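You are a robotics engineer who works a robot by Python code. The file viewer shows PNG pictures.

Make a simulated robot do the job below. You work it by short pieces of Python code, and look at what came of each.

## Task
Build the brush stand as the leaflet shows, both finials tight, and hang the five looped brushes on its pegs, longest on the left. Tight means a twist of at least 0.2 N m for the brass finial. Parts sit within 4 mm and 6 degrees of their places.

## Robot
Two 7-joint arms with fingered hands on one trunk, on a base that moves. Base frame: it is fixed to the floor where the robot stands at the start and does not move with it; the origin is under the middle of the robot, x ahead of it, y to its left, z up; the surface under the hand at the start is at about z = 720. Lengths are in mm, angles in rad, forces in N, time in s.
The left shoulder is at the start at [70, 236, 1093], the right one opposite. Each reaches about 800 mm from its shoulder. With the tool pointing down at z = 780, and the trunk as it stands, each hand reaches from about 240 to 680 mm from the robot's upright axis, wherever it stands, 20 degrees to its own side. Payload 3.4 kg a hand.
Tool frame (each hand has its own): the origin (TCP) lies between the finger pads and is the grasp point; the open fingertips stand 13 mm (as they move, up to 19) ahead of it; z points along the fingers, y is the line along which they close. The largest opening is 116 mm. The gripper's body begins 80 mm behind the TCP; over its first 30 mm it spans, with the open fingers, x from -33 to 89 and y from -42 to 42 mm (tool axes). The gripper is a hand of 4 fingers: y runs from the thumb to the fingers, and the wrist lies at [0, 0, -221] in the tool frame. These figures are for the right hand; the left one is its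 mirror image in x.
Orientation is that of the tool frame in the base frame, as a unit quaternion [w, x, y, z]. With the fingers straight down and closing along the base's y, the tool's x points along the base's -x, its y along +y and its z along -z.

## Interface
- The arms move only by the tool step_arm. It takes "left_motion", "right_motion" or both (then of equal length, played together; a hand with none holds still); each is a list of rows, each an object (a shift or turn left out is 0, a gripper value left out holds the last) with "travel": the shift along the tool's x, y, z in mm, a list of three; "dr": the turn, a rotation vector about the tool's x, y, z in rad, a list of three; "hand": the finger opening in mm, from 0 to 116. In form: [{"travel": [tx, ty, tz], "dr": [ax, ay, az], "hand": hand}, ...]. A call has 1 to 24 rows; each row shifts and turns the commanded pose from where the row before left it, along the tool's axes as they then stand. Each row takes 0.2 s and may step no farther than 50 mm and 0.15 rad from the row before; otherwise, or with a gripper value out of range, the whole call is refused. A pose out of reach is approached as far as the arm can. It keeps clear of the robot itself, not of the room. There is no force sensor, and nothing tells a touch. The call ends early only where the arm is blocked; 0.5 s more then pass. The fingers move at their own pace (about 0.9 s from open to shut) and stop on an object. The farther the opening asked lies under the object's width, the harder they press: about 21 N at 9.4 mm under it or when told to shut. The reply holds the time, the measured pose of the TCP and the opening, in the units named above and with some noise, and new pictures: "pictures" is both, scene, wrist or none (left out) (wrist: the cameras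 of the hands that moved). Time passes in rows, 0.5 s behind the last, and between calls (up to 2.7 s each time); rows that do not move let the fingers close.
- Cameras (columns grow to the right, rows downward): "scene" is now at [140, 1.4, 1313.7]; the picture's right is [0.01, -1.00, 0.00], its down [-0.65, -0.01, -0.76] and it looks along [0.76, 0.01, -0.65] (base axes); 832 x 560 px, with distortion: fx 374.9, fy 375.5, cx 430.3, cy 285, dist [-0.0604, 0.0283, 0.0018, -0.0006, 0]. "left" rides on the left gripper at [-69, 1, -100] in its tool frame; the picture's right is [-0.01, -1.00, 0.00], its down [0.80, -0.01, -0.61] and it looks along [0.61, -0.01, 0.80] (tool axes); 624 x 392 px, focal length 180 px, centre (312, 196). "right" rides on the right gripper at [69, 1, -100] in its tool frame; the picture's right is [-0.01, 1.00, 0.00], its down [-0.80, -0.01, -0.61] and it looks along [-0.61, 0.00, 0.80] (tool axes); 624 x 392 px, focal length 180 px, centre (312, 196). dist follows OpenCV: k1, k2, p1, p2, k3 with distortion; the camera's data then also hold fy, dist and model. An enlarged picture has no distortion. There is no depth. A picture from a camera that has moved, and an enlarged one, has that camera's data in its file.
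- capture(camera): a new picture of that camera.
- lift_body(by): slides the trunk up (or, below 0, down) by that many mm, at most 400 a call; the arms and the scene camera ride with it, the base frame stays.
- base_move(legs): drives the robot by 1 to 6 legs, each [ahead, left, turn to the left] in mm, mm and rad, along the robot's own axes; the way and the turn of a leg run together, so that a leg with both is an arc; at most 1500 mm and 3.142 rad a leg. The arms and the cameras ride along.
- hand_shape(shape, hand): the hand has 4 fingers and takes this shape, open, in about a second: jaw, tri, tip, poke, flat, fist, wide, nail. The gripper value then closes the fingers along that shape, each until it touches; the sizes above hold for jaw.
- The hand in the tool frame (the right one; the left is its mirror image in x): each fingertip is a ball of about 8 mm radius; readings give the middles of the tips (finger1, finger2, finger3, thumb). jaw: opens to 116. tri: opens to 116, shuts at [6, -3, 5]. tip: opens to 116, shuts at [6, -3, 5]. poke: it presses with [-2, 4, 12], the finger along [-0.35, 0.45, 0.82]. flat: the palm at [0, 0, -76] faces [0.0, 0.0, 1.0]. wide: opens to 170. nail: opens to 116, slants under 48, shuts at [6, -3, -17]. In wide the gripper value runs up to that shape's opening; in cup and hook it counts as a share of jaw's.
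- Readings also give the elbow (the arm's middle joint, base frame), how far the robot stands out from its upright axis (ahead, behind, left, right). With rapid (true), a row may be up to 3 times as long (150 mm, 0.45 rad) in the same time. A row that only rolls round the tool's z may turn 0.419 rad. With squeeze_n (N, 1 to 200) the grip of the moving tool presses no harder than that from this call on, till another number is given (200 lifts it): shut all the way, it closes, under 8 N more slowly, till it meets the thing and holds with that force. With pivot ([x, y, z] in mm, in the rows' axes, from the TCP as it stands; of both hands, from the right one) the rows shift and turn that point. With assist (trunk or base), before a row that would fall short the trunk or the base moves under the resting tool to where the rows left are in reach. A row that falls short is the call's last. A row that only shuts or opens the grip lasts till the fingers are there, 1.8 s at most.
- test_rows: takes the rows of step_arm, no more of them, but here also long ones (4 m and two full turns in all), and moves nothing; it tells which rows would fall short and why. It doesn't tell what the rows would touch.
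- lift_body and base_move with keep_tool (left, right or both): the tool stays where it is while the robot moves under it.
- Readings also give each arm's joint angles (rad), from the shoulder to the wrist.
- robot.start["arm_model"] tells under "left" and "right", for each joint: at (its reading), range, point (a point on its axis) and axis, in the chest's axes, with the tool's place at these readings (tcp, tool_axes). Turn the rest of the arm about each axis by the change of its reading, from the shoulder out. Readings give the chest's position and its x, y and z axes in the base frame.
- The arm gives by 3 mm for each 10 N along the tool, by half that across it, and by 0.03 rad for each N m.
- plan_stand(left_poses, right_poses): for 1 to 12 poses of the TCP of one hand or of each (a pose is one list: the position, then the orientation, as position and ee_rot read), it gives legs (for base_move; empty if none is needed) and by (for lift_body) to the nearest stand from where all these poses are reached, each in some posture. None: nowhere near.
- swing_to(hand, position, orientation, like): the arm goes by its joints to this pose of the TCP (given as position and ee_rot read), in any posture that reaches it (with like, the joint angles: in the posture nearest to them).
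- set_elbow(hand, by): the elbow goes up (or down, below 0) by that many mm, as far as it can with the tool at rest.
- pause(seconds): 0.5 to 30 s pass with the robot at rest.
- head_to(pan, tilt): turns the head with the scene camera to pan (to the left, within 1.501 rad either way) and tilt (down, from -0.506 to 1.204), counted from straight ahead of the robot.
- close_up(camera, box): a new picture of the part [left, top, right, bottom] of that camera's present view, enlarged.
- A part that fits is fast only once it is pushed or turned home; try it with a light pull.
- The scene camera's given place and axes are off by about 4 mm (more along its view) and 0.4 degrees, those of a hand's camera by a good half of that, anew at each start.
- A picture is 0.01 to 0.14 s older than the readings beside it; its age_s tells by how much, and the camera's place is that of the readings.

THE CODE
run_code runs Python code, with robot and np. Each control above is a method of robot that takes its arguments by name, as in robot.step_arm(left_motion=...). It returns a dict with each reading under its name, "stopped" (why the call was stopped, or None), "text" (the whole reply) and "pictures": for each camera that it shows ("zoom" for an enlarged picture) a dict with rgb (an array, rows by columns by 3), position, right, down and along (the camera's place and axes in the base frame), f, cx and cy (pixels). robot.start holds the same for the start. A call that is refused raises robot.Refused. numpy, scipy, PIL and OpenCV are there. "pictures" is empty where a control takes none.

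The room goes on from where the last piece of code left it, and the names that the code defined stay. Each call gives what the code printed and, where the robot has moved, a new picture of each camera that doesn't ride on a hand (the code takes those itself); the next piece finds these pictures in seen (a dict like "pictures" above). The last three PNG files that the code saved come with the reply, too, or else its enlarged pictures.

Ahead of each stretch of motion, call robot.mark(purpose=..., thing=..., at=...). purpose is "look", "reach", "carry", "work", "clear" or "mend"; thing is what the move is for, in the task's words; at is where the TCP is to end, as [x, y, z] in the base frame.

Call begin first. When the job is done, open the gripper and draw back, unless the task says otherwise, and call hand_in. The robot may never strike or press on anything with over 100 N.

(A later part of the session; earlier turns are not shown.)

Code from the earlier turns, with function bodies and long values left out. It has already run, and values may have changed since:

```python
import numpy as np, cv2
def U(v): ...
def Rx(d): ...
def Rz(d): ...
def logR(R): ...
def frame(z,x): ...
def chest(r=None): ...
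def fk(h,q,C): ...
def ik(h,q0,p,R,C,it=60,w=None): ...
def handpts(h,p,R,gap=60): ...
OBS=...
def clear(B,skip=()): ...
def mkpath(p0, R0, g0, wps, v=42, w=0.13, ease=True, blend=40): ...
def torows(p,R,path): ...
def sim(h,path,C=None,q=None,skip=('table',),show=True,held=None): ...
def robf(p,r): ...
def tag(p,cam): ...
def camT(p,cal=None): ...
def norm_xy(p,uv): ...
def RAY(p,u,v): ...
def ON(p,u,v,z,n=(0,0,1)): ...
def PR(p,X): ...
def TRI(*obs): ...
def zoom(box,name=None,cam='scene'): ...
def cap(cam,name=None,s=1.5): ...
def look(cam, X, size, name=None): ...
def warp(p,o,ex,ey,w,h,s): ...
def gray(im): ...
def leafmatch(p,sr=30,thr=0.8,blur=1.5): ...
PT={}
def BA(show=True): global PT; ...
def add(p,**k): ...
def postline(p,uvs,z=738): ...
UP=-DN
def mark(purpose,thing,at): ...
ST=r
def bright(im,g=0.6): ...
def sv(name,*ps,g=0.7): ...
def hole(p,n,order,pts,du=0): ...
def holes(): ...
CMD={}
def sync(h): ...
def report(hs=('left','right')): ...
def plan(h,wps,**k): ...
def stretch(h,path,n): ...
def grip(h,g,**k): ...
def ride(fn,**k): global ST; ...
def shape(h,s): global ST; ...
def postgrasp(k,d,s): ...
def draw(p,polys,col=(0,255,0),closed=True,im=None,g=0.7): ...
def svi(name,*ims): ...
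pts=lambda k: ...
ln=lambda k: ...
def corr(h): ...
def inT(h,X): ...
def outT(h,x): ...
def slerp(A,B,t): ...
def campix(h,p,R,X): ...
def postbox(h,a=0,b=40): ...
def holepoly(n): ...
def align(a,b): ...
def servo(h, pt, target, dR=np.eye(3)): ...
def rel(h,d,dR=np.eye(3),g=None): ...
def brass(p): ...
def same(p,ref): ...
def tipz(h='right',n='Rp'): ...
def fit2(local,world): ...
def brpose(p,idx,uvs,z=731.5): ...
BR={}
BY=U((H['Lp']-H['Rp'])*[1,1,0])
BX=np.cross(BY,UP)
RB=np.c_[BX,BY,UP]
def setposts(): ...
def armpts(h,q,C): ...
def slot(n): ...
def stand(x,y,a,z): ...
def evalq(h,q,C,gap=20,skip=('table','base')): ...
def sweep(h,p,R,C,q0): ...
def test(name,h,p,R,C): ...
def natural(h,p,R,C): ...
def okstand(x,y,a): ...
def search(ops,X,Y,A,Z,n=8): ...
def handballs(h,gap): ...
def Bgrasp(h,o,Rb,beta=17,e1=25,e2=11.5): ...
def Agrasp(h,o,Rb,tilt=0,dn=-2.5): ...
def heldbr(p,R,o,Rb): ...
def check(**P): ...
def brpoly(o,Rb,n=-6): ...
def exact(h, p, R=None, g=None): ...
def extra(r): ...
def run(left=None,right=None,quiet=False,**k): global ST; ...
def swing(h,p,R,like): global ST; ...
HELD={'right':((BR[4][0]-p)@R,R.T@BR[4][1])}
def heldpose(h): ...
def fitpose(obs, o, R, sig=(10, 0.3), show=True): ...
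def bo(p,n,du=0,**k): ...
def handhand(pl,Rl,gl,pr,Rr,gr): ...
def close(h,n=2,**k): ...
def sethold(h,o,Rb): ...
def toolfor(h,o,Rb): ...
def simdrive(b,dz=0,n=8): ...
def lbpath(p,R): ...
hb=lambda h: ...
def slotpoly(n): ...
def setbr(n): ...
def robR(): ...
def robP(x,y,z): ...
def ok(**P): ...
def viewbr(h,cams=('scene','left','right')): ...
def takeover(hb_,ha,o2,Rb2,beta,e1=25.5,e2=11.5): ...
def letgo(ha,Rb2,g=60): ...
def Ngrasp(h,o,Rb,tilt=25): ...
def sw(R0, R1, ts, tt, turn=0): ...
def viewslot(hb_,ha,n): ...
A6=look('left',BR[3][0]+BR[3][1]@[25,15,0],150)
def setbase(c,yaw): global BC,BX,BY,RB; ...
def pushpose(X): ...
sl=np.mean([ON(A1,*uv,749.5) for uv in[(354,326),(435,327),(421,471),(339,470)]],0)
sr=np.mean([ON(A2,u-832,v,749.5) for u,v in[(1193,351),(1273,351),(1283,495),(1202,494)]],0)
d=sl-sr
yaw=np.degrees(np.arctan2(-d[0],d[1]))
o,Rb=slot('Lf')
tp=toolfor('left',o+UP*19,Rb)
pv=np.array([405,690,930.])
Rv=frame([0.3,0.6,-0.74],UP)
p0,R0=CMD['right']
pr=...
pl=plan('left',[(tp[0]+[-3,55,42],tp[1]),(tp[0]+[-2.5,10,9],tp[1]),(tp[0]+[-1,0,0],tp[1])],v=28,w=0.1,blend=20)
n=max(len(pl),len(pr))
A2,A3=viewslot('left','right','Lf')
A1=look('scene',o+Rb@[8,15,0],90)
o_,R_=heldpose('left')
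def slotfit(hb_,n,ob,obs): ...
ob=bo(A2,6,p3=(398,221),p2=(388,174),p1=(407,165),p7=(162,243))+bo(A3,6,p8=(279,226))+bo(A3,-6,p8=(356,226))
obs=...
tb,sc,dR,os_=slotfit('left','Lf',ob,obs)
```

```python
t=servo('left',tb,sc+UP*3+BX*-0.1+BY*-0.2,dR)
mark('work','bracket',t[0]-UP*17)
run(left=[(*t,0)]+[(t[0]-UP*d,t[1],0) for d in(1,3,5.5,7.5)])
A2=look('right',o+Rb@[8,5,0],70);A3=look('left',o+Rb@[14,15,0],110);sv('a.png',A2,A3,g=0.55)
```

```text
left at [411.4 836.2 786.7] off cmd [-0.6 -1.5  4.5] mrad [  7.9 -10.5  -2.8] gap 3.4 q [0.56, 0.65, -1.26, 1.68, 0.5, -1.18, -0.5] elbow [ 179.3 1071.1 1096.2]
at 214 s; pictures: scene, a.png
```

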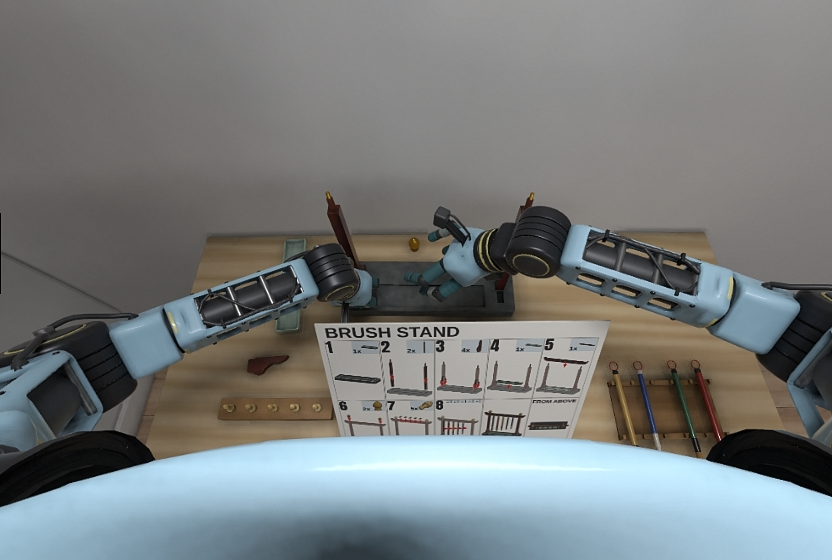

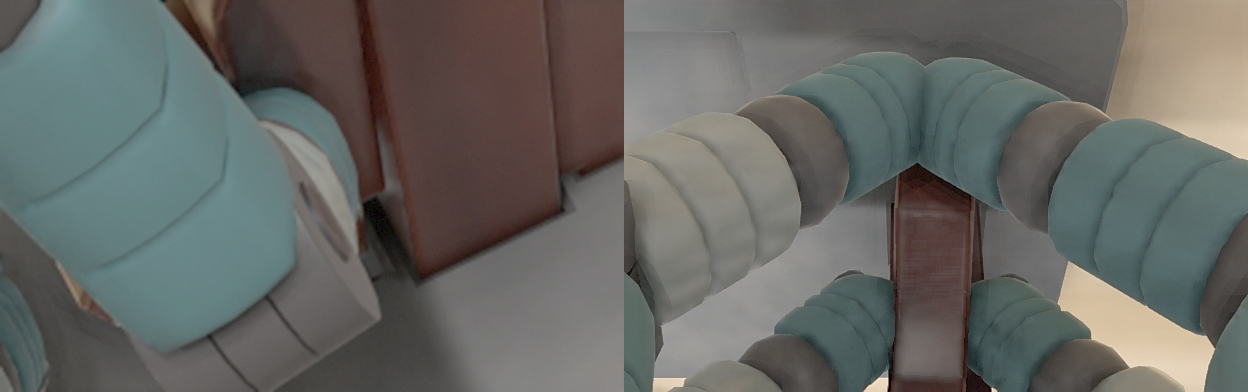

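```python
mark('mend','bracket',CMD['left'][0]+UP*6)
run(left=[rel('left',[0,0,d]) for d in(3.5,5.5)]);print(ST['left_fingertips'])
o_,R_=heldpose('left')
A2=look('right',o+Rb@[4,3,0],45);A3=look('left',o+Rb@[10,10,0],50);A4=look('left',o_+R_@[45,10,0],90)
sv('a.png',A2,A3,g=0.5);svi('b.png',draw(A2,brpoly(o_,R_,6)+slotpoly('Lf')),draw(A4,brpoly(o_,R_,6)+brpoly(o_,R_)))
```

```text
left at [411.5 837.1 788.7] off cmd [-0.5 -0.5  1. ] mrad [ 7.1 -1.7 -2.9] gap 3.2 q [0.57, 0.66, -1.25, 1.69, 0.51, -1.19, -0.5] elbow [ 178.1 1070.3 1096.8]
[[-19.3, 4.5, 2.5], [18.8, 9.2, 4.2], [18.5, -11.9, 4.1], [-18.1, -3.9, 3.1]]
at 216 s; pictures: scene, a.png, b.png
```

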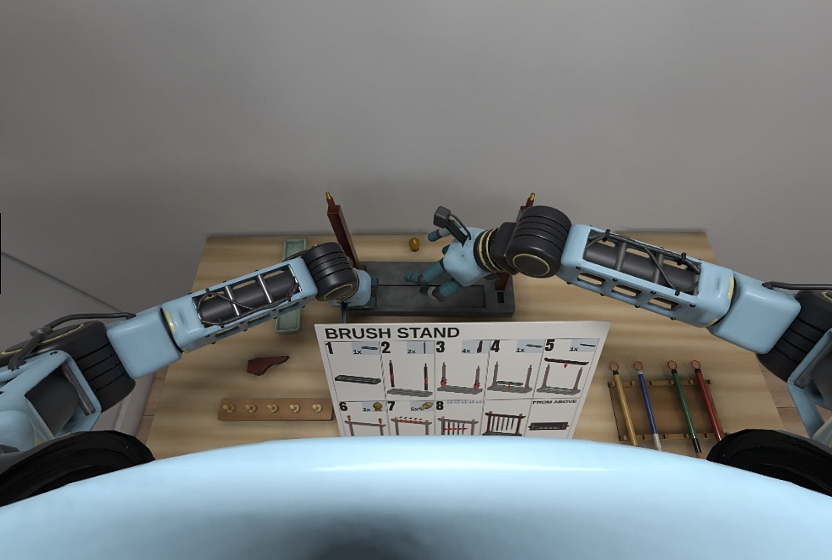

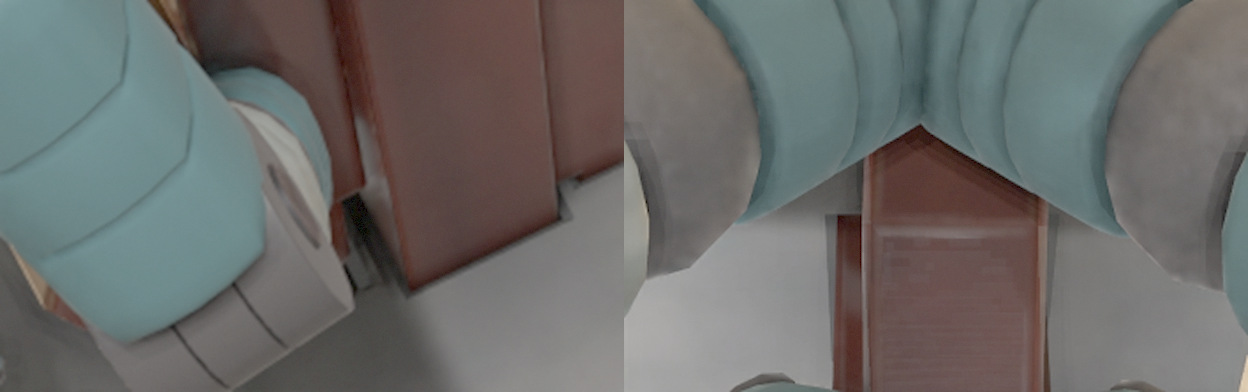

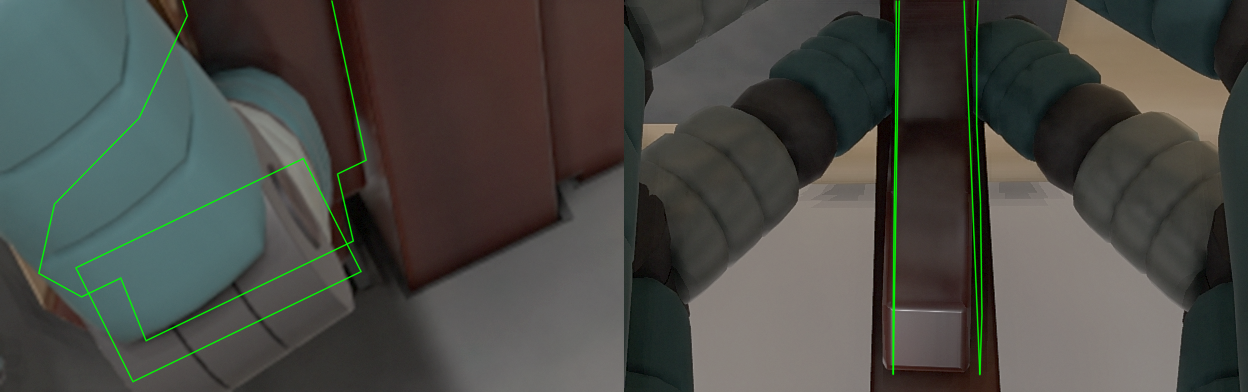

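```python
tb=o_+R_@[-13.5,15.8,0]
t=servo('left',tb,tb+[0.2,-1.0,0.3],Rx(-1.0))
run(left=[(*t,0)]+[(t[0]-UP*d,t[1],0) for d in(0.5,2.5,4.5,6.5)])
A2=look('right',o+Rb@[4,3,0],45);A4=look('left',o_+R_@[30,10,0],90);sv('a.png',A2,A4,g=0.5)
```

```text
left at [411.2 836.4 786.7] off cmd [-1.1 -0.9  5.1] mrad [ 11.6 -12.   -1.1] gap 3.4 q [0.56, 0.66, -1.25, 1.69, 0.51, -1.16, -0.5] elbow [ 174.1 1075.3 1096.6]
at 217 s; pictures: scene, a.png
```

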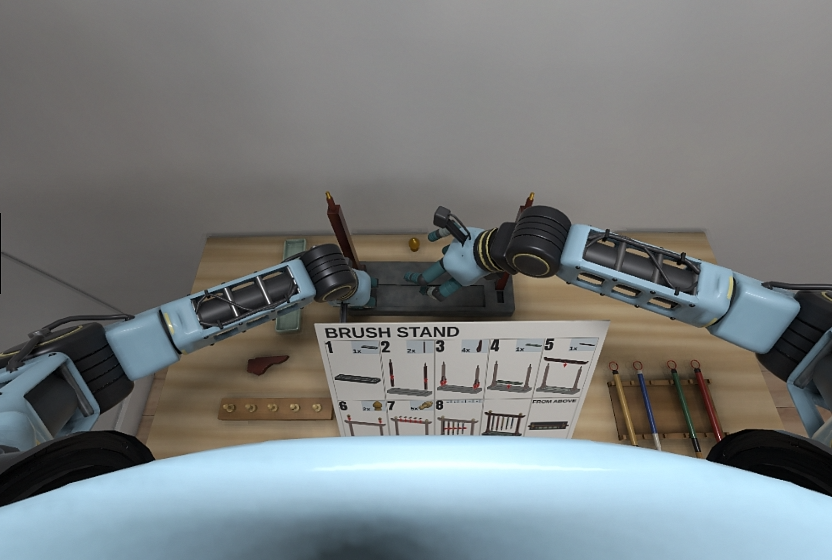

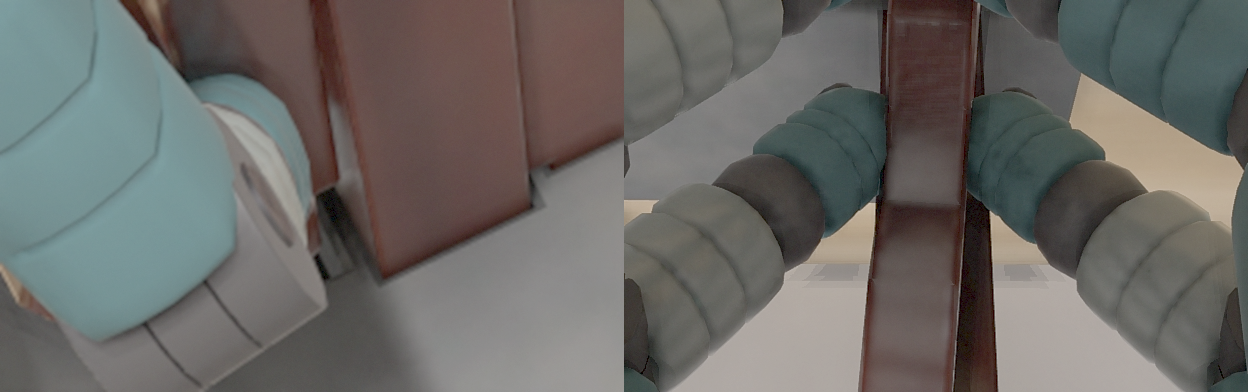

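```python
run(left=[rel('left',[-0.5,0,d]) for d in(4,7,8.5)]);print(ST['left_fingertips'])
o_,R_=heldpose('left')
A2=look('right',o+Rb@[22,10,0],100);A4=look('left',o_+R_@[38,10,0],125);A5=look('left',o+Rb@[10,10,0],60)
sv('a.png',A2,A4,g=0.5);sv('b.png',A5,g=0.5)
print(PR(A4,brpoly(o_,R_,6)[0]).round().tolist());print(PR(A2,brpoly(o_,R_,6)[0]).round().tolist())
```

```text
left at [410.5 837.3 790.1] off cmd [-1.3 -0.  -0. ] mrad [ 9.9 -1.1 -2.1] gap 3.0 q [0.56, 0.67, -1.25, 1.7, 0.52, -1.18, -0.5] elbow [ 175.2 1073.2 1097.3]
[[-19.3, 4.5, 2.5], [18.8, 9.2, 4.2], [19.2, -11.5, 4.2], [-18.1, -3.9, 3.1]]
[[279.0, 360.0], [285.0, 82.0], [285.0, 73.0], [286.0, 33.0], [285.0, -43.0], [283.0, -2.0], [283.0, -18.0], [282.0, -4.0], [282.0, 47.0], [282.0, 108.0], [281.0, 174.0], [280.0, 232.0], [279.0, 316.0]]
[[325.0, -80.0], [390.0, 213.0], [372.0, 222.0], [382.0, 265.0], [251.0, 328.0], [235.0, 288.0], [210.0, 300.0], [183.0, 284.0], [192.0, 240.0], [245.0, 185.0], [275.0, 119.0], [258.0, 63.0], [279.0, -23.0]]
at 218 s; pictures: scene, a.png, b.png
```

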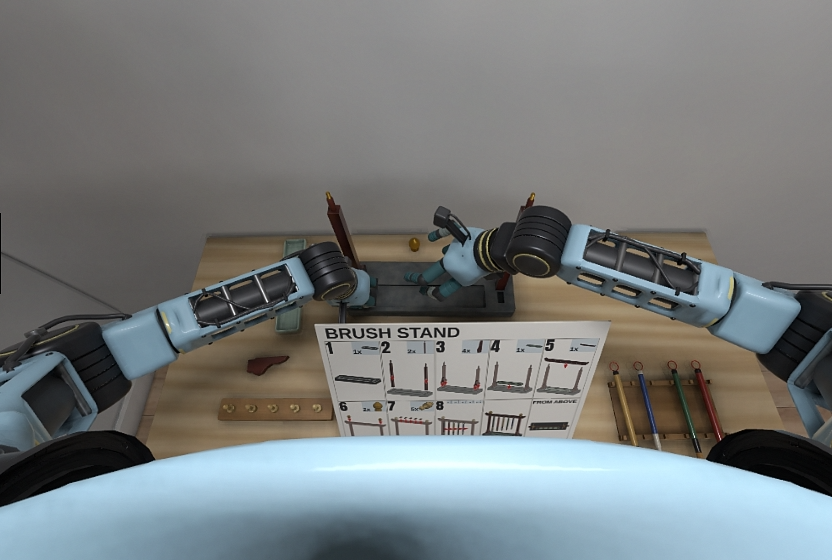

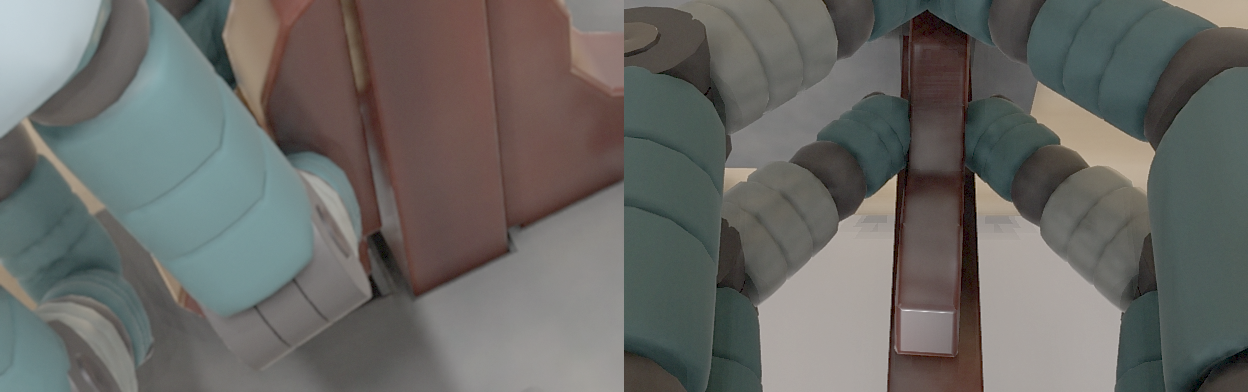

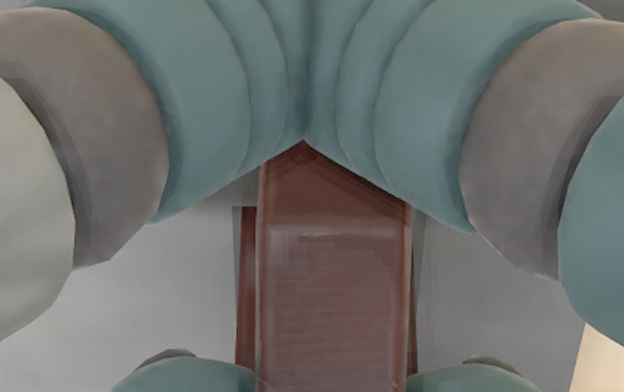

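```python
ob=bo(A4,6,624,p0=(895,354),p12=(898,309),p11=(902,224),p10=(905,173),p8=(911,44))+bo(A4,-6,624,p0=(957,356),p12=(959,311),p11=(961,226),p10=(963,174),p8=(967,45))
ob+=bo(A2,6,p1=(381,229),p2=(363,237),p3=(372,277),p7=(181,305))+bo(A5,6,p8=(258,233))+bo(A5,-6,p8=(410,235))
obs=[(A2,[0,1.8,7.45],(390,294)),(A2,[0,-0.15,10.35],(415,298)),(A2,[0,-20.55,10.35],(518,250)),(A5,[0,-0.15,10.35],(232,206)),(A5,[0,-0.15,-10.35],(426,208))]
def slotfit(hb_,n,ob,obs):
    o,Rb=slot(n);o4,R4=fitpose(ob,*heldpose(hb_),sig=(3,0.04));os_,Rs=fitpose(obs,o,Rb,sig=(3,0.003))
    tb=o4+R4@[-13.5,15.8,0];sc=os_+Rs@[0,15.8,0];print('tenon-slot',(tb-sc)@RB,'tilt deg',np.degrees(logR(R4@Rs.T))@RB);sethold(hb_,o4,R4);return tb,sc,Rs@R4.T,os_
tb,sc,dR,os_=slotfit('left','Lf',ob,obs)
o_,R_=heldpose('left');svi('a.png',draw(A2,brpoly(o_,R_,6)),draw(A4,brpoly(o_,R_,6)+brpoly(o_,R_)))
```

```text
shift [-1.7  1.5  0.7] turn deg [-2.2 -0.7 -2.9] errs [0.4 0.3 0.9 0.9 0.8 0.5 0.5 0.9 0.5 0.4 0.5 0.5 0.2 3.5 0.7 0.2]
shift [1.1 0.2 0.9] turn deg [-0. -0. -0.] errs [1.5 0.6 0.8 3.2 2.6]
tenon-slot [-1.2  1.7  1.6] tilt deg [ 0.1  2.8 -2.2]
held [23.2 -3.  32.8] [[0.32, -0.95, -0.04], [0.01, -0.04, 1.0], [-0.95, -0.32, -0.0]]
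at 218 s; pictures: a.png
```

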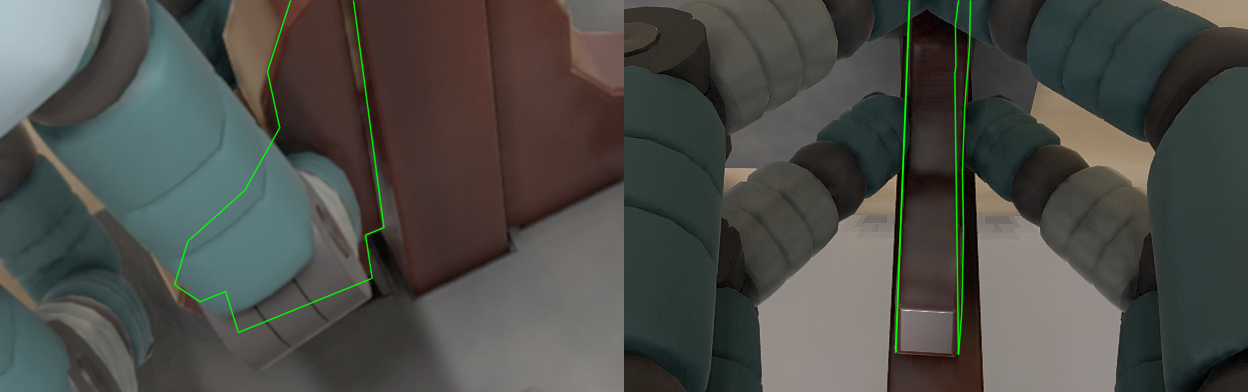

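```python
t=servo('left',tb,tb+[1.6,-0.5,0],Rx(-0.8))
run(left=[(*t,0)]+[(t[0]-UP*d,t[1],0) for d in(0.5,2.5,4.5,6.5)])
A2=look('right',o+Rb@[4,3,0],45);A4=look('left',o_+R_@[38,10,0],125);sv('a.png',A2,A4,g=0.5)
```

```text
left at [413.5 838.2 786.7] off cmd [0.1 0.8 3.1] mrad [ 2.1 -8.  -4.4] gap 3.1 q [0.56, 0.67, -1.24, 1.69, 0.53, -1.14, -0.51] elbow [ 176.8 1073.4 1098.2]
at 220 s; pictures: scene, a.png
```

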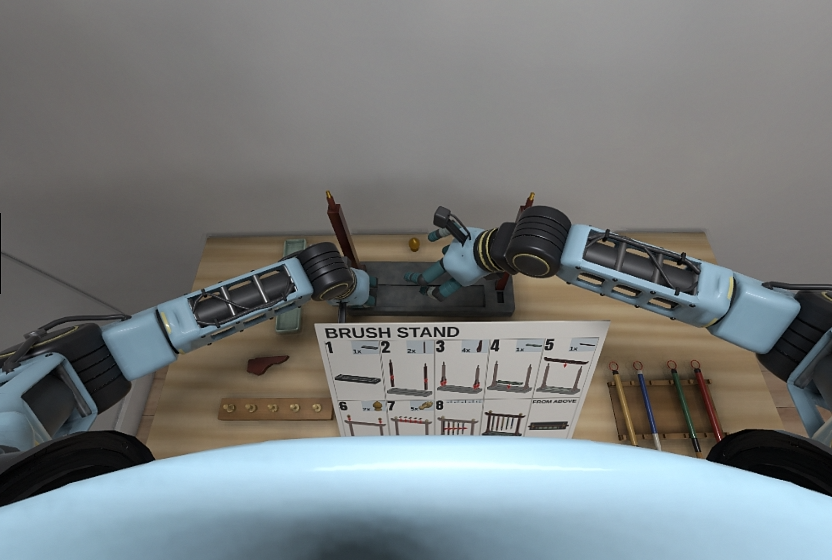

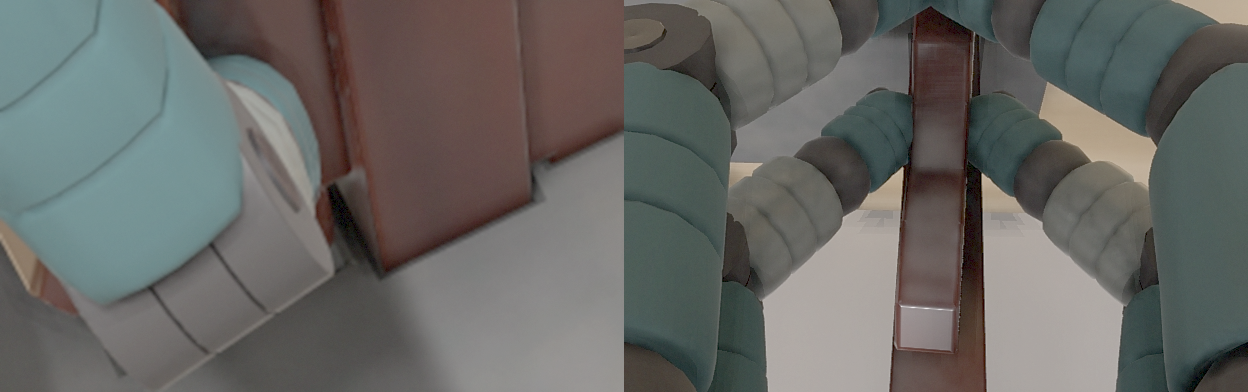

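```python
run(left=[rel('left',d) for d in([0,0,3.5],[-0.2,-1,4.5],[-0.4,-2.0,4],[-0.4,-2.0,2],[-0.4,-2.0,0],[-0.4,-2.0,-1])])
A2=look('right',o+Rb@[4,3,0],45);A4=look('left',o_+R_@[38,10,0],125);sv('a.png',A2,A4,g=0.5)
```

```text
left at [412.5 834.1 787. ] off cmd [-0.4 -1.3  4.4] mrad [ 3.6 -6.7 -3.1] gap 3.1 q [0.56, 0.67, -1.24, 1.68, 0.52, -1.15, -0.51] elbow [ 175.6 1071.3 1094.8]
at 221 s; pictures: scene, a.png
```

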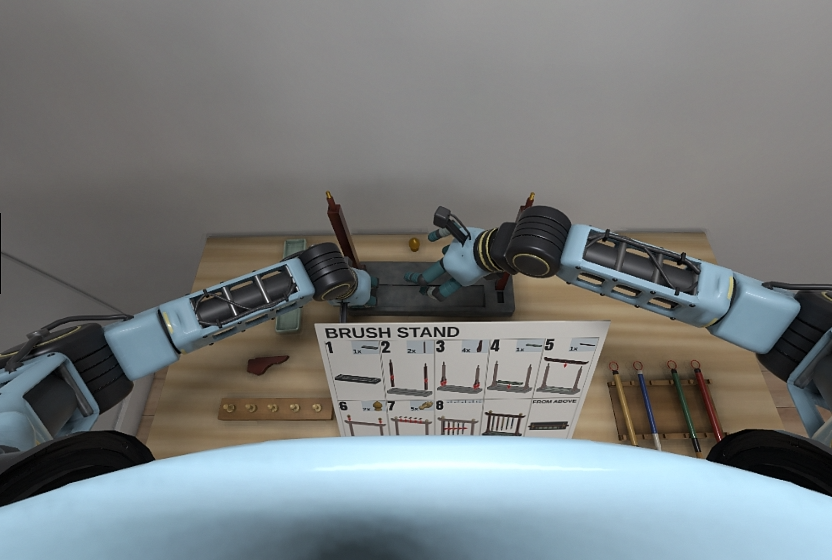

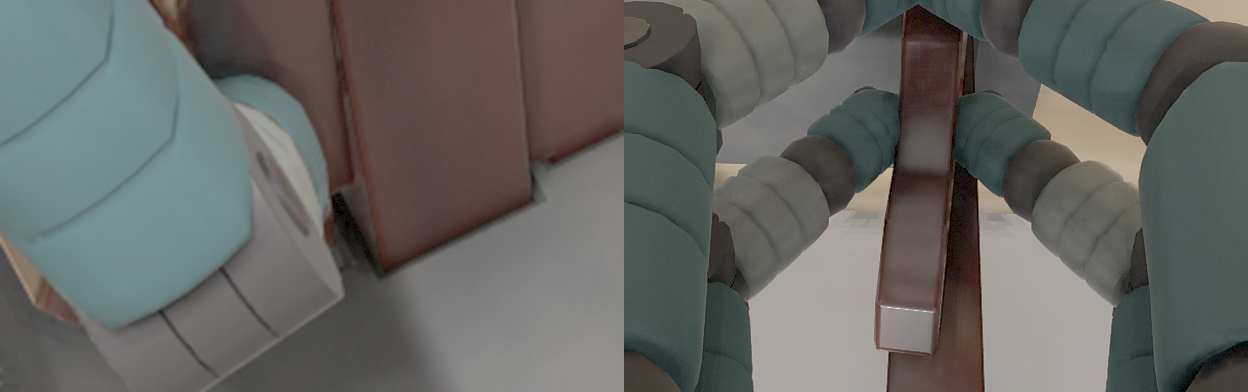

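```python
pv=np.array([405,695,835.]);Rv=frame([0.22,0.88,-0.42],UP);print(campix('right',pv,Rv,o+Rb@[10,15,0]))
pr=plan('right',[(pv,Rv,80)],v=25,w=0.1);sim('right',pr);ok(right=pr);print(handhand(*CMD['left'],10,pv,Rv,80))
pl=plan('left',[rel('left',[-1,0.5,6]),rel('left',[-2,1.5,14])],v=5,blend=2)
run(left=pl,right=pr);print(ST['left_fingertips'])
o_,R_=heldpose('left')
A2=look('right',o+Rb@[25,12,0],130);A4=look('left',o_+R_@[38,10,0],125);A5=look('right',o+Rb@[6,12,0],65);A6=look('left',o+Rb@[10,10,0],60)
sv('a.png',A2,A4,g=0.55);sv('b.png',A5,A6,g=0.55)
```

```text
[302.1 126.2 275.2]
right 6 rows; ik err 0.2 q [0.42, 0.58, -1.11, 1.38, 2.11, -0.51, -0.08] elbow [ 150.   326.3 1070.2] {'hand-leaf': (41, 2), 'hand-strut': (36, 5), 'hand-base': (58, 5), 'hand-postR': (33, 5), 'hand-tipR': (55, 1), 'arm-leaf': (-37, 4), 'arm-postR': (43, 5), 'arm-tipR': (45, 1)}
66.56668671469698
REPLY ['stopped in row 6 (right hand): the arm was blocked; the commanded pose is now the measured one']
left at [410.1 837.7 794.5] off cmd [-0.8  0.8 -2.1] mrad [ 4.5 -1.1 -0.3] gap 3.2 q [0.56, 0.68, -1.24, 1.71, 0.54, -1.17, -0.51] elbow [ 176.2 1080.2 1099.6]
right at [407.7 693.2 860.5] off cmd [ 2.7 -1.8 25.5] mrad [-93.4  35.9 -43.4] gap 81.2 q [0.58, 0.69, -1.31, 1.58, 1.82, -0.35, 0.41] elbow [ 172.1  300.2 1100.4]
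Traceback (most recent call last):
  File "code106", line 4, in <module>
    run(left=pl,right=pr);print(ST['left_fingertips'])
    ~~~^^^^^^^^^^^^^^^^^^
  File "code49", line 16, in run
    raise RuntimeError('stopped: %s %s'%(r['stopped'],far))
RuntimeError: stopped: stopped in row 6 (right hand): the arm was blocked; the commanded pose is now the measured one ['right']
at 223 s; pictures: scene
```

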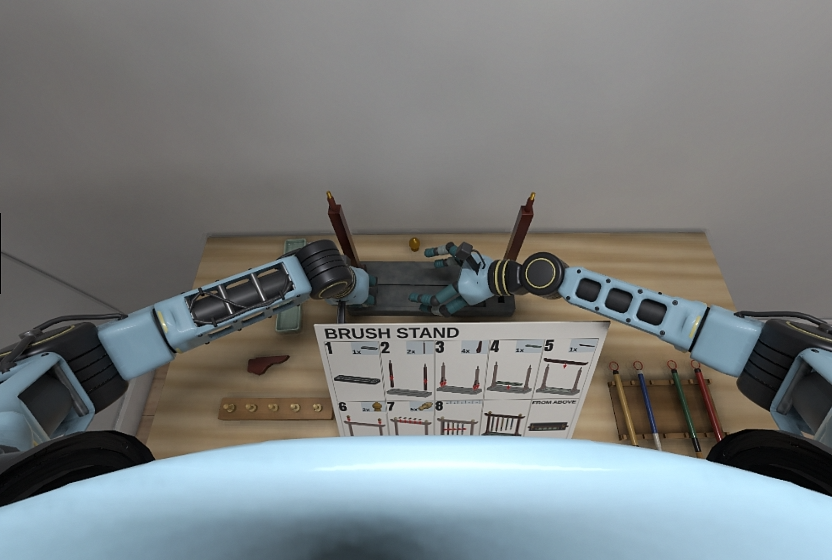

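```python
def safe(h,path,held=None,allow=(),margin=3,C=None,q=None):
    C=C or chest();q=np.array(ST[h+'_joint angles']) if q is None else q;worst={};err=0;q2max=0
    for i,(p,R,g) in enumerate(path):
        q,ep,er=ik(h,q,p,R,C);err=max(err,ep,er*200);q2max=max(q2max,q[1])
        parts=[('hand',handpts(h,p,R,g)),('arm',armpts(h,q,C))]
        if held is not None: B=np.array(held,float);B[:,:3]=B[:,:3]@R.T+p;parts.append(('held',B))
        for nm,B in parts:
            for n,d in clear(B).items():
                k=nm+'-'+n
                if d<worst.get(k,(1e9,))[0]: worst[k]=(round(d),i)
    print(h,len(path),'rows; ik err',round(err,1),'q',np.round(q,2).tolist(),'q2max',round(q2max,2),'elbow',fk(h,q,C)[2][3],{k:x for k,x in worst.items() if x[0]<35})
    bad={k:x for k,x in worst.items() if x[0]<(8 if k[:3]=='arm' else margin) and not any(k.startswith(a) for a in allow)}
    assert not bad and err<3,('too close',bad,err)
    return q
Lq=zoom([305,312,620,440]);o1=leafmatch(Lq,blur=1.0,sr=40);n_=np.array([-0.866,-0.003,0.5])
d=np.array([ON(Lq,f[2],f[3],PT[f[1]]@n_,n_)-PT[f[1]] for f in o1 if f[1] in PT]);print(len(d),np.median(d,0),d.std(0))
report();print(clear(armpts('right',ST['right_joint angles'],chest()))['leaf'],ST['left_fingertips'])
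o_,R_=heldpose('left')
A2=look('right',o+Rb@[25,12,0],130);A4=look('left',o_+R_@[38,10,0],125);A5=look('right',o+Rb@[6,12,0],65);A6=look('left',o+Rb@[10,10,0],60)
sv('a.png',A2,A4,g=0.55);sv('b.png',A5,A6,g=0.55)
```

```text
22 [-1.3  1.6 -2.2] [0.2 0.4 0.3]
left at [410.1 837.7 794.5] off cmd [0. 0. 0.] mrad [0. 0. 0.] gap 3.2 q [0.56, 0.68, -1.24, 1.71, 0.54, -1.17, -0.51] elbow [ 176.2 1080.2 1099.6]
right at [407.7 693.2 860.5] off cmd [0. 0. 0.] mrad [0. 0. 0.] gap 81.2 q [0.58, 0.69, -1.31, 1.58, 1.82, -0.35, 0.41] elbow [ 172.1  300.2 1100.4]
-11.810152385539936 [[-19.3, 4.5, 2.5], [18.8, 9.2, 4.2], [18.3, -12.7, 3.0], [-18.1, -3.9, 3.1]]
at 223 s; pictures: a.png, b.png
```

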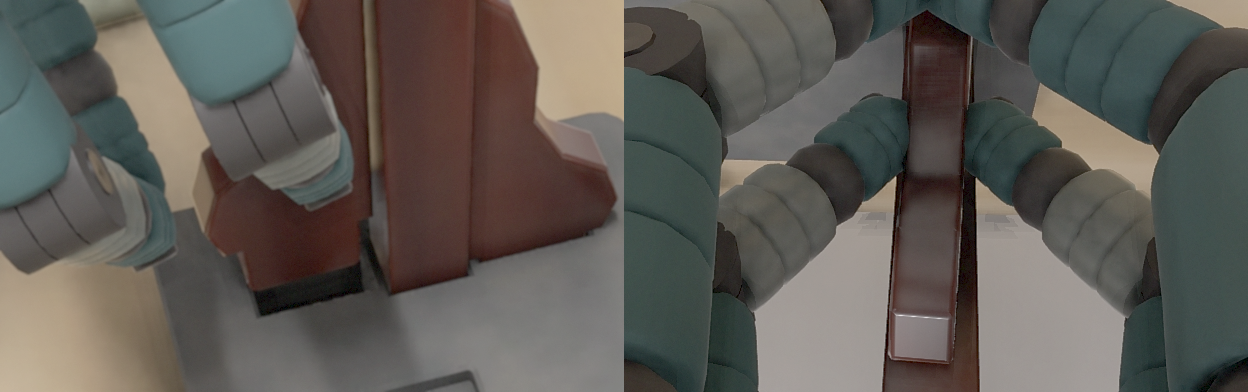

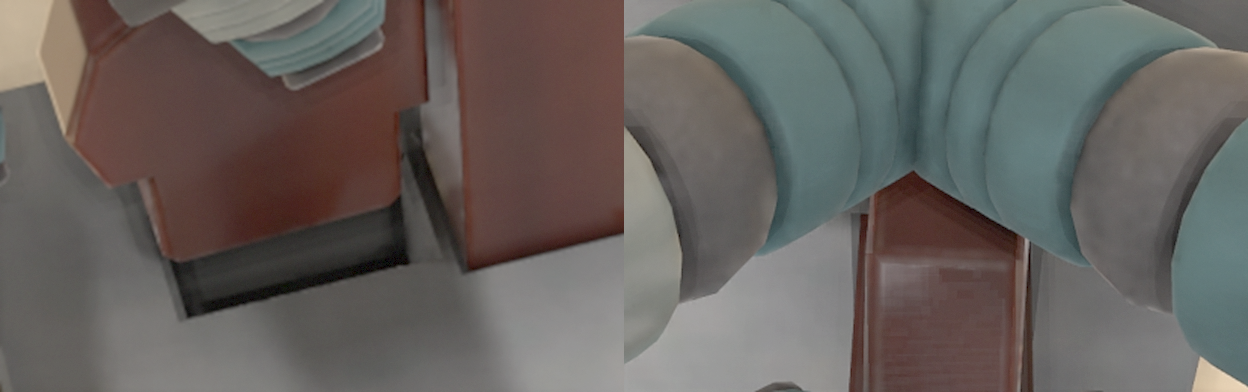

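```python
ob=bo(A5,6,p2=(399,110),p1=(427,101),p3=(403,199),p4=(168,264),p5=(150,177),p6=(111,188),p7=(72,146),p8=(95,60))
ob+=bo(A4,6,624,p0=(890,361),p12=(891,315),p11=(897,226),p10=(903,173),p8=(910,46))+bo(A4,-6,624,p0=(953,363),p12=(953,316),p11=(957,227),p10=(962,174),p8=(968,46))
obs=[(A5,[0,29.8,7.45],(179,321)),(A5,[0,1.8,7.45],(419,263)),(A5,[0,-0.15,10.35],(463,274)),(A2,[0,-20.55,10.35],(475,275)),(A6,[0,-0.15,10.35],(849-624,213))]
tb,sc,dR,os_=slotfit('left','Lf',ob,obs)
o_,R_=heldpose('left');sp=[np.array([os_+Rb@[0,a,b] for a,b in[(1.8,7.45),(29.8,7.45),(29.8,-7.45),(1.8,-7.45)]])]+[np.array([os_+Rb@[0,a,b] for a,b in[(-0.15,10.35),(-20.55,10.35),(-20.55,-10.35),(-0.15,-10.35)]])]
svi('a.png',draw(A5,brpoly(o_,R_,6)+sp),draw(A4,brpoly(o_,R_,6)+brpoly(o_,R_)+sp))
```

```text
shift [ 0.6 -0.6 -1.1] turn deg [ 3.9 -2.6  2. ] errs [0.2 0.2 0.5 0.4 0.8 0.6 1.1 1.2 0.7 0.4 0.8 0.7 1.6 0.5 0.6 1.1 0.3 0.6]
shift [ 0.1 -0.7 -0.8] turn deg [0. 0. 0.] errs [0.1 1.9 0.2 0.2 1.4]
tenon-slot [-1.3  0.3  6.9] tilt deg [1.6 0.8 1.7]
held [24.1 -4.  32.4] [[0.29, -0.96, 0.01], [0.06, 0.03, 1.0], [-0.96, -0.29, 0.06]]
at 223 s; pictures: a.png
```

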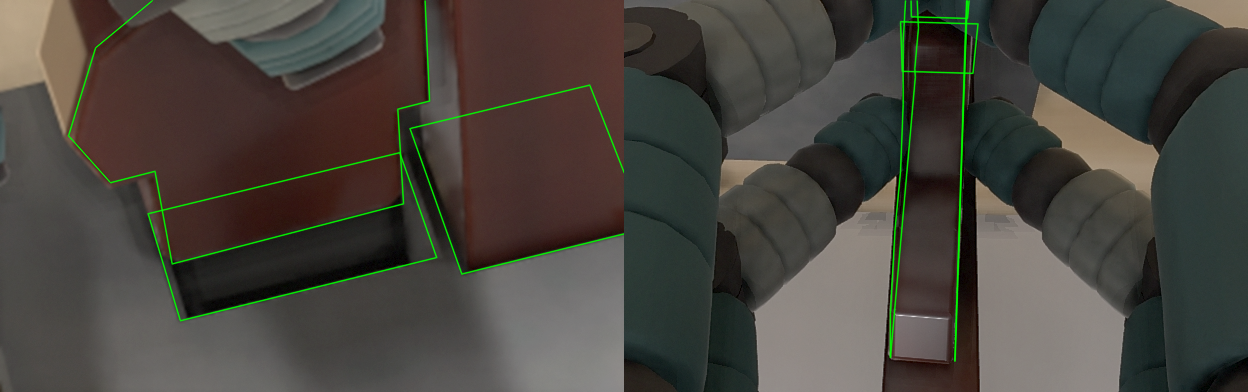

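```python
t=servo('left',tb,sc+UP*1.2+BY*-0.5,Rx(-0.4)@dR)
print({k:round(v) for k,v in clear(armpts('left',ik('left',ST['left_joint angles'],*t,chest())[0],chest())).items() if v<40})
run(left=[(CMD['left'][0]*0.4+t[0]*0.6+UP*2,t[1],0),(*t,0)])
A4=look('left',o_+R_@[34,10,0],125);A5=look('right',o+Rb@[4,12,0],65)
sv('a.png',A5,A4,g=0.55)
```

```text
{'leaf': 14}
left at [412.  838.7 788.8] off cmd [ 1.2 -0.   0.2] mrad [ 1.4 -1.9 -6.1] gap 3.2 q [0.55, 0.7, -1.24, 1.71, 0.55, -1.09, -0.55] elbow [ 167.8 1083.2 1097.2]
at 223 s; pictures: scene, a.png
```

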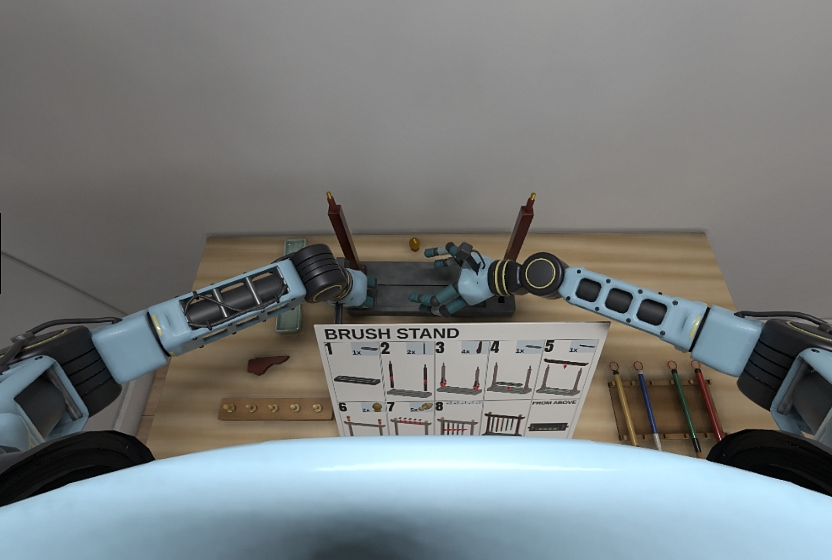

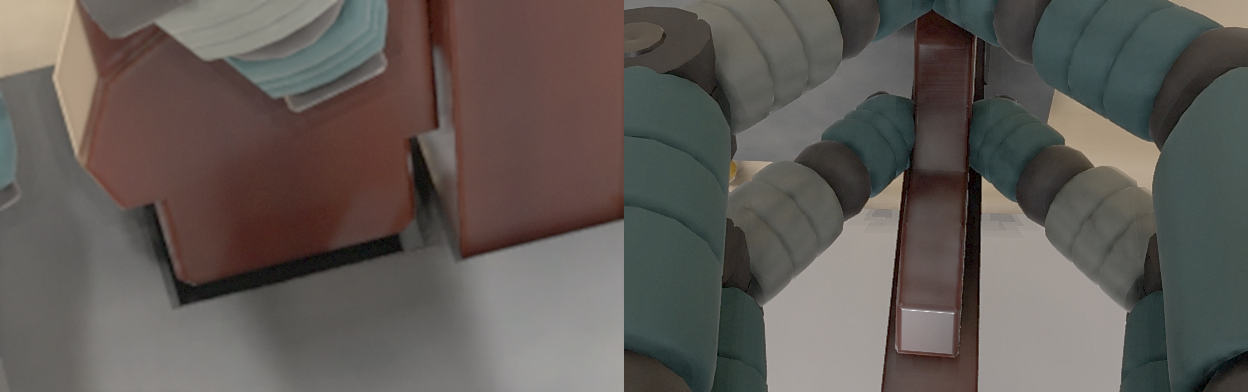

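```python
mark('work','bracket',CMD['left'][0]-UP*15)
run(left=[rel('left',[0,-0.4,-d],Rz(-0.7)) for d in(0,1.5,3,4.5)])
A5=look('right',o+Rb@[4,12,0],65);A4=look('left',o_+R_@[34,10,0],125);sv('a.png',A5,A4,g=0.55)
```

```text
left at [410.5 836.4 784.3] off cmd [-0.3 -1.9  0.2] mrad [-0.3 -1.5 -1.4] gap 3.2 q [0.54, 0.7, -1.24, 1.7, 0.54, -1.08, -0.56] elbow [ 171.  1082.6 1098.7]
at 225 s; pictures: scene, a.png
```

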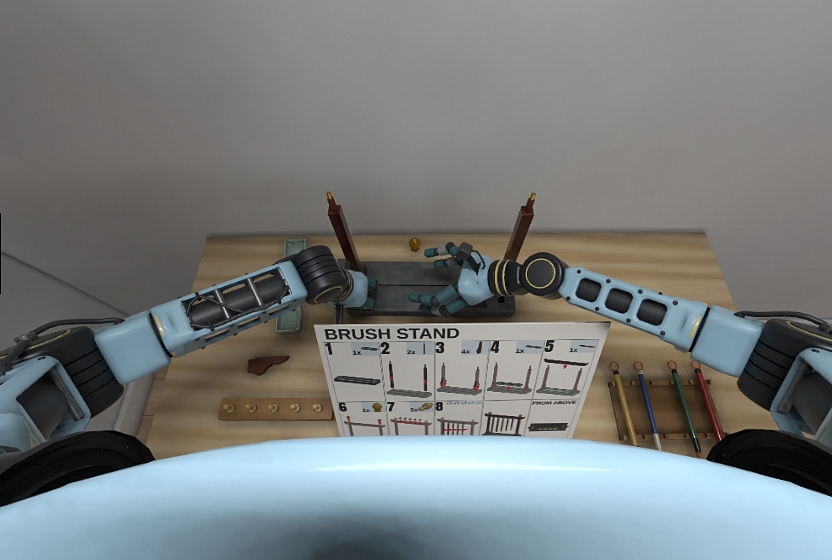

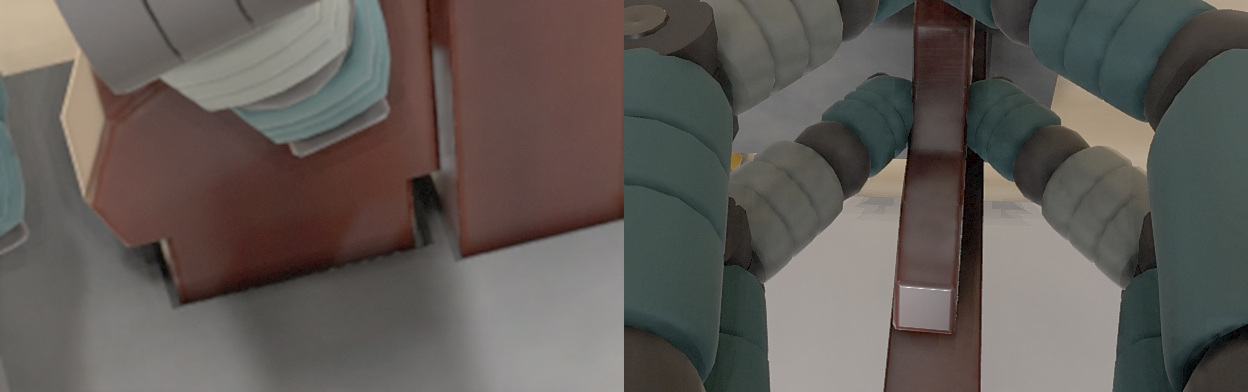

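```python
pl=[rel('left',[0,0.2,-d]) for d in(3,6,8.5,11,13)];safe('left',pl,allow=('hand-base','hand-postL'))
run(left=pl);A5=look('right',o+Rb@[14,12,0],90)
run(left=[rel('left',[0,0,2.5])],quiet=True)
mark('clear','bracket',CMD['left'][0]+UP*60)
grip('left',32);setbr('Lf')
A6=look('right',o+Rb@[14,12,0],90);sv('a.png',A5,A6,g=0.55)
A1=look('scene',BR[1][0]+BR[1][1]@[25,15,0],150);svi('b.png',draw(A1,brpoly(*BR[1])))
```

```text
left 5 rows; ik err 0.1 q [0.54, 0.67, -1.25, 1.63, 0.54, -1.04, -0.56] q2max 0.69 elbow [ 170.2 1076.2 1094.4] {'hand-table': (32, 4), 'hand-base': (2, 4), 'hand-postL': (4, 0), 'hand-brLb': (24, 4), 'hand-buLb': (24, 4), 'arm-leaf': (10, 4)}
left at [412.  838.1 775.3] off cmd [ 1.2 -0.3  4.2] mrad [-2.  -7.   0.2] gap 3.3 q [0.53, 0.68, -1.24, 1.66, 0.53, -1.05, -0.56] elbow [ 168.1 1076.9 1096.3]
left at [411.8 837.2 772.3] off cmd [ 0.9 -1.2 -1.3] mrad [-1.3  0.2 -1.7] gap 33.2 q [0.54, 0.68, -1.24, 1.66, 0.53, -1.05, -0.56] elbow [ 169.  1074.7 1096. ]
at 229 s; pictures: scene, a.png, b.png
```

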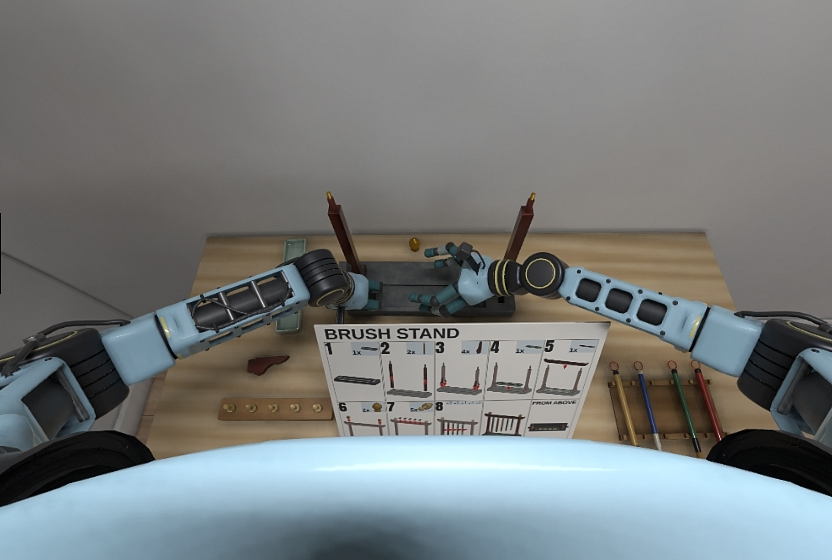

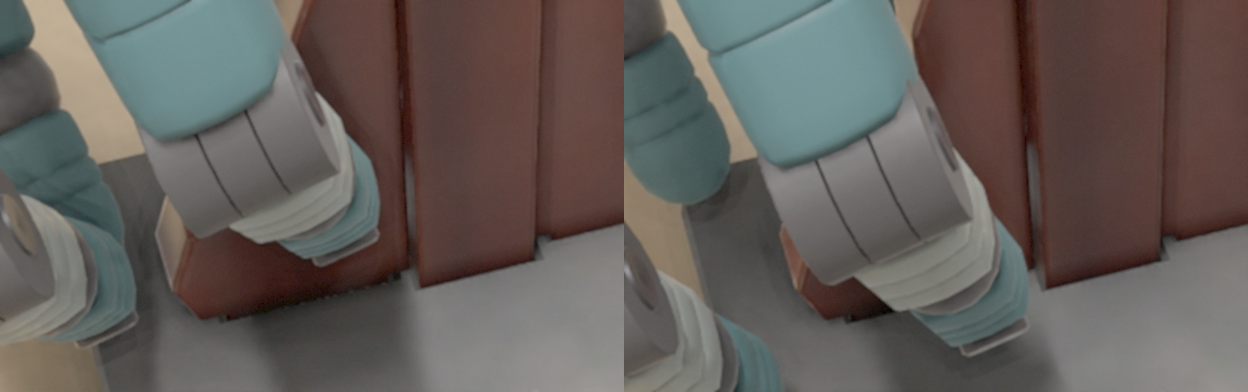

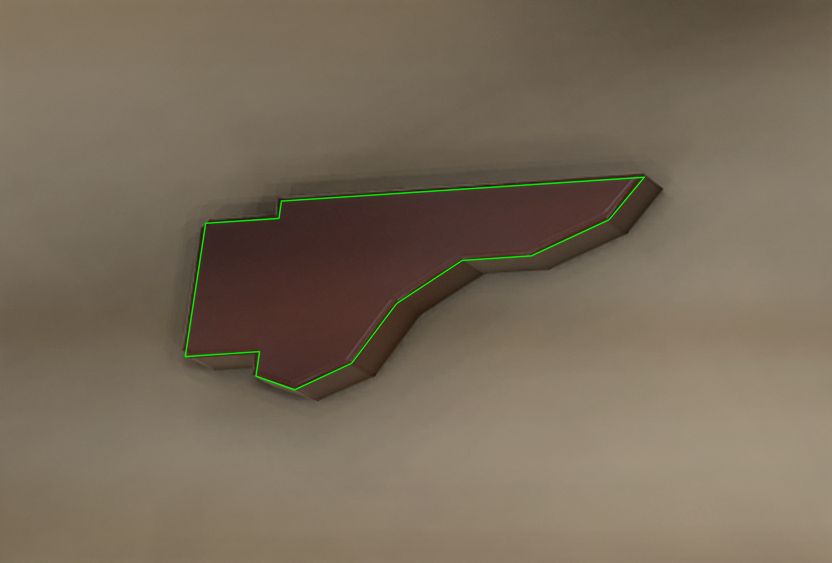

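```python
OBS['holder']=([197,988,727],np.eye(3),[21,111,8]);OBS['pegs']=([196,988,750],np.eye(3),[7,92,19]);OBS['tray']=([471,1001,726],Rz(4.6),[115,25,7])
OBS['fin1']=([121,963,740],np.eye(3),[15,15,20]);OBS['fin2']=([570,728,740],np.eye(3),[15,15,20]);OBS['rail']=([36,1005,728],Rz(4.9),[20,197,9]);OBS['brushes']=([165,235,733],np.eye(3),[118,108,13])
gA,RA=Agrasp('left',*BR[1]);p0,R0=CMD['left']
pl=plan('left',[(p0+[-3,0,58],R0,32),(p0+[-8,60,72],R0,36),(np.array([350,1030,850.]),slerp(R0,RA,0.6),38),(gA+UP*42,RA,38)],v=40,blend=20)
e1=U([0,-1,1]);e2=np.array([-1,0,0.]);Rh=robR()@Rz(8)@np.c_[e1,e2,np.cross(e1,e2)];oh=robP(405,20,1165)
HELD['left']=((BR[1][0]-gA)@RA,RA.T@BR[1][1]);hA=toolfor('left',oh,Rh);hB=Bgrasp('right',oh,Rh,16)
p0,R0=CMD['right'];pr=plan('right',[(p0+[3,0,30],R0),(np.array([405,690,980.]),frame([0.3,0.7,-0.65],UP),60),(np.array([390,680,1130.]),slerp(R0,hB[1],0.6),45),(hB[0]-hB[1][:,2]*70,hB[1],38)],v=40,w=0.14,blend=20)
print([round(clear(armpts('right',ik('right',ST['right_joint angles'],p,R,chest())[0],chest()))['leaf']) for p,R,g in pr[:5]])
safe('right',pr[2:]+[(*hB,38)]);safe('left',pl+[(gA,RA,38)],allow=('hand-table','hand-base'),margin=2);ok(left=pl,right=pr)
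n=max(len(pl),len(pr));print([round(handhand(*a,*b_)) for a,b_ in zip(stretch('left',pl,n),stretch('right',pr,n))])
```

```text
[6, 43, 79, 112, 126]
right 18 rows; ik err 0.2 q [1.43, 0.96, -1.27, 2.32, 1.62, -0.94, -0.23] q2max 1.15 elbow [ 218.5  246.2 1272.7] {}
left 19 rows; ik err 0.1 q [0.17, 1.18, -1.02, 1.64, 0.97, -0.86, 0.61] q2max 1.3 elbow [  81.  1170.9 1165.1] {'hand-table': (0, 18), 'hand-base': (25, 0), 'hand-postL': (10, 0), 'hand-brLb': (28, 0), 'hand-buLb': (34, 0), 'hand-brLf': (7, 0), 'hand-buLf': (15, 0), 'hand-holder': (20, 18), 'hand-pegs': (19, 18), 'arm-leaf': (14, 0)}
[76, 83, 114, 149, 171, 190, 207, 225, 244, 264, 281, 297, 318, 343, 370, 399, 428, 450, 461]
at 229 s; pictures: scene
```

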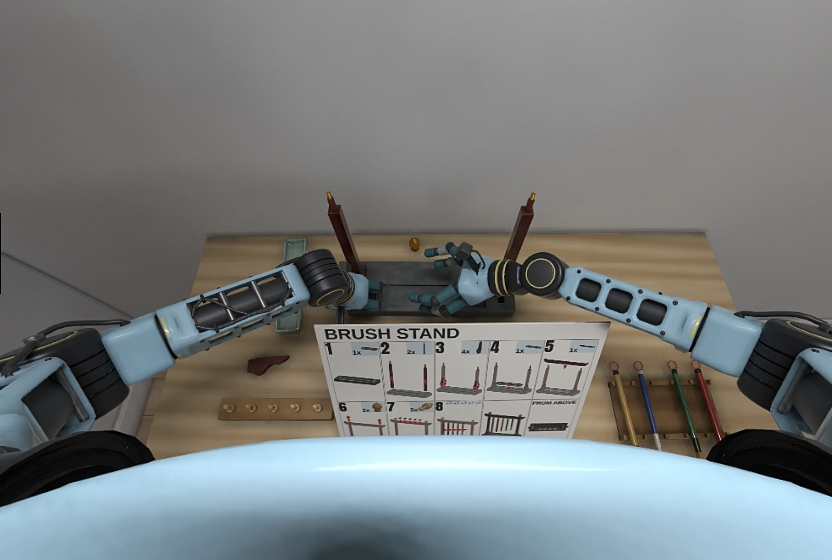

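```python
ok(left=pl+[(gA-UP*40,RA,38)])
mark('reach','bracket',gA+UP*42)
run(left=pl,right=pr)
A1=look('left',BR[1][0]+BR[1][1]@[15,15,0],120);svi('a.png',bright(A1['rgb']),draw(A1,brpoly(*BR[1])))
```

```text
left at [ 281.1 1076.   773.9] off cmd [ 1.1 -0.4 -1.1] mrad [-0.4 -2.  -1.5] gap 38.6 q [0.14, 1.3, -0.96, 1.81, 1.0, -0.9, 0.66] elbow [  75.2 1181.6 1197.5]
right at [ 338.5  638.7 1227.8] off cmd [ 0.4  0.3 -1.8] mrad [ 2.9 -3.4 -4.8] gap 37.3 q [1.4, 1.14, -1.04, 2.38, 1.85, -1.05, -0.34] elbow [ 178.8  214.4 1279.2]
at 233 s; pictures: scene, a.png
```

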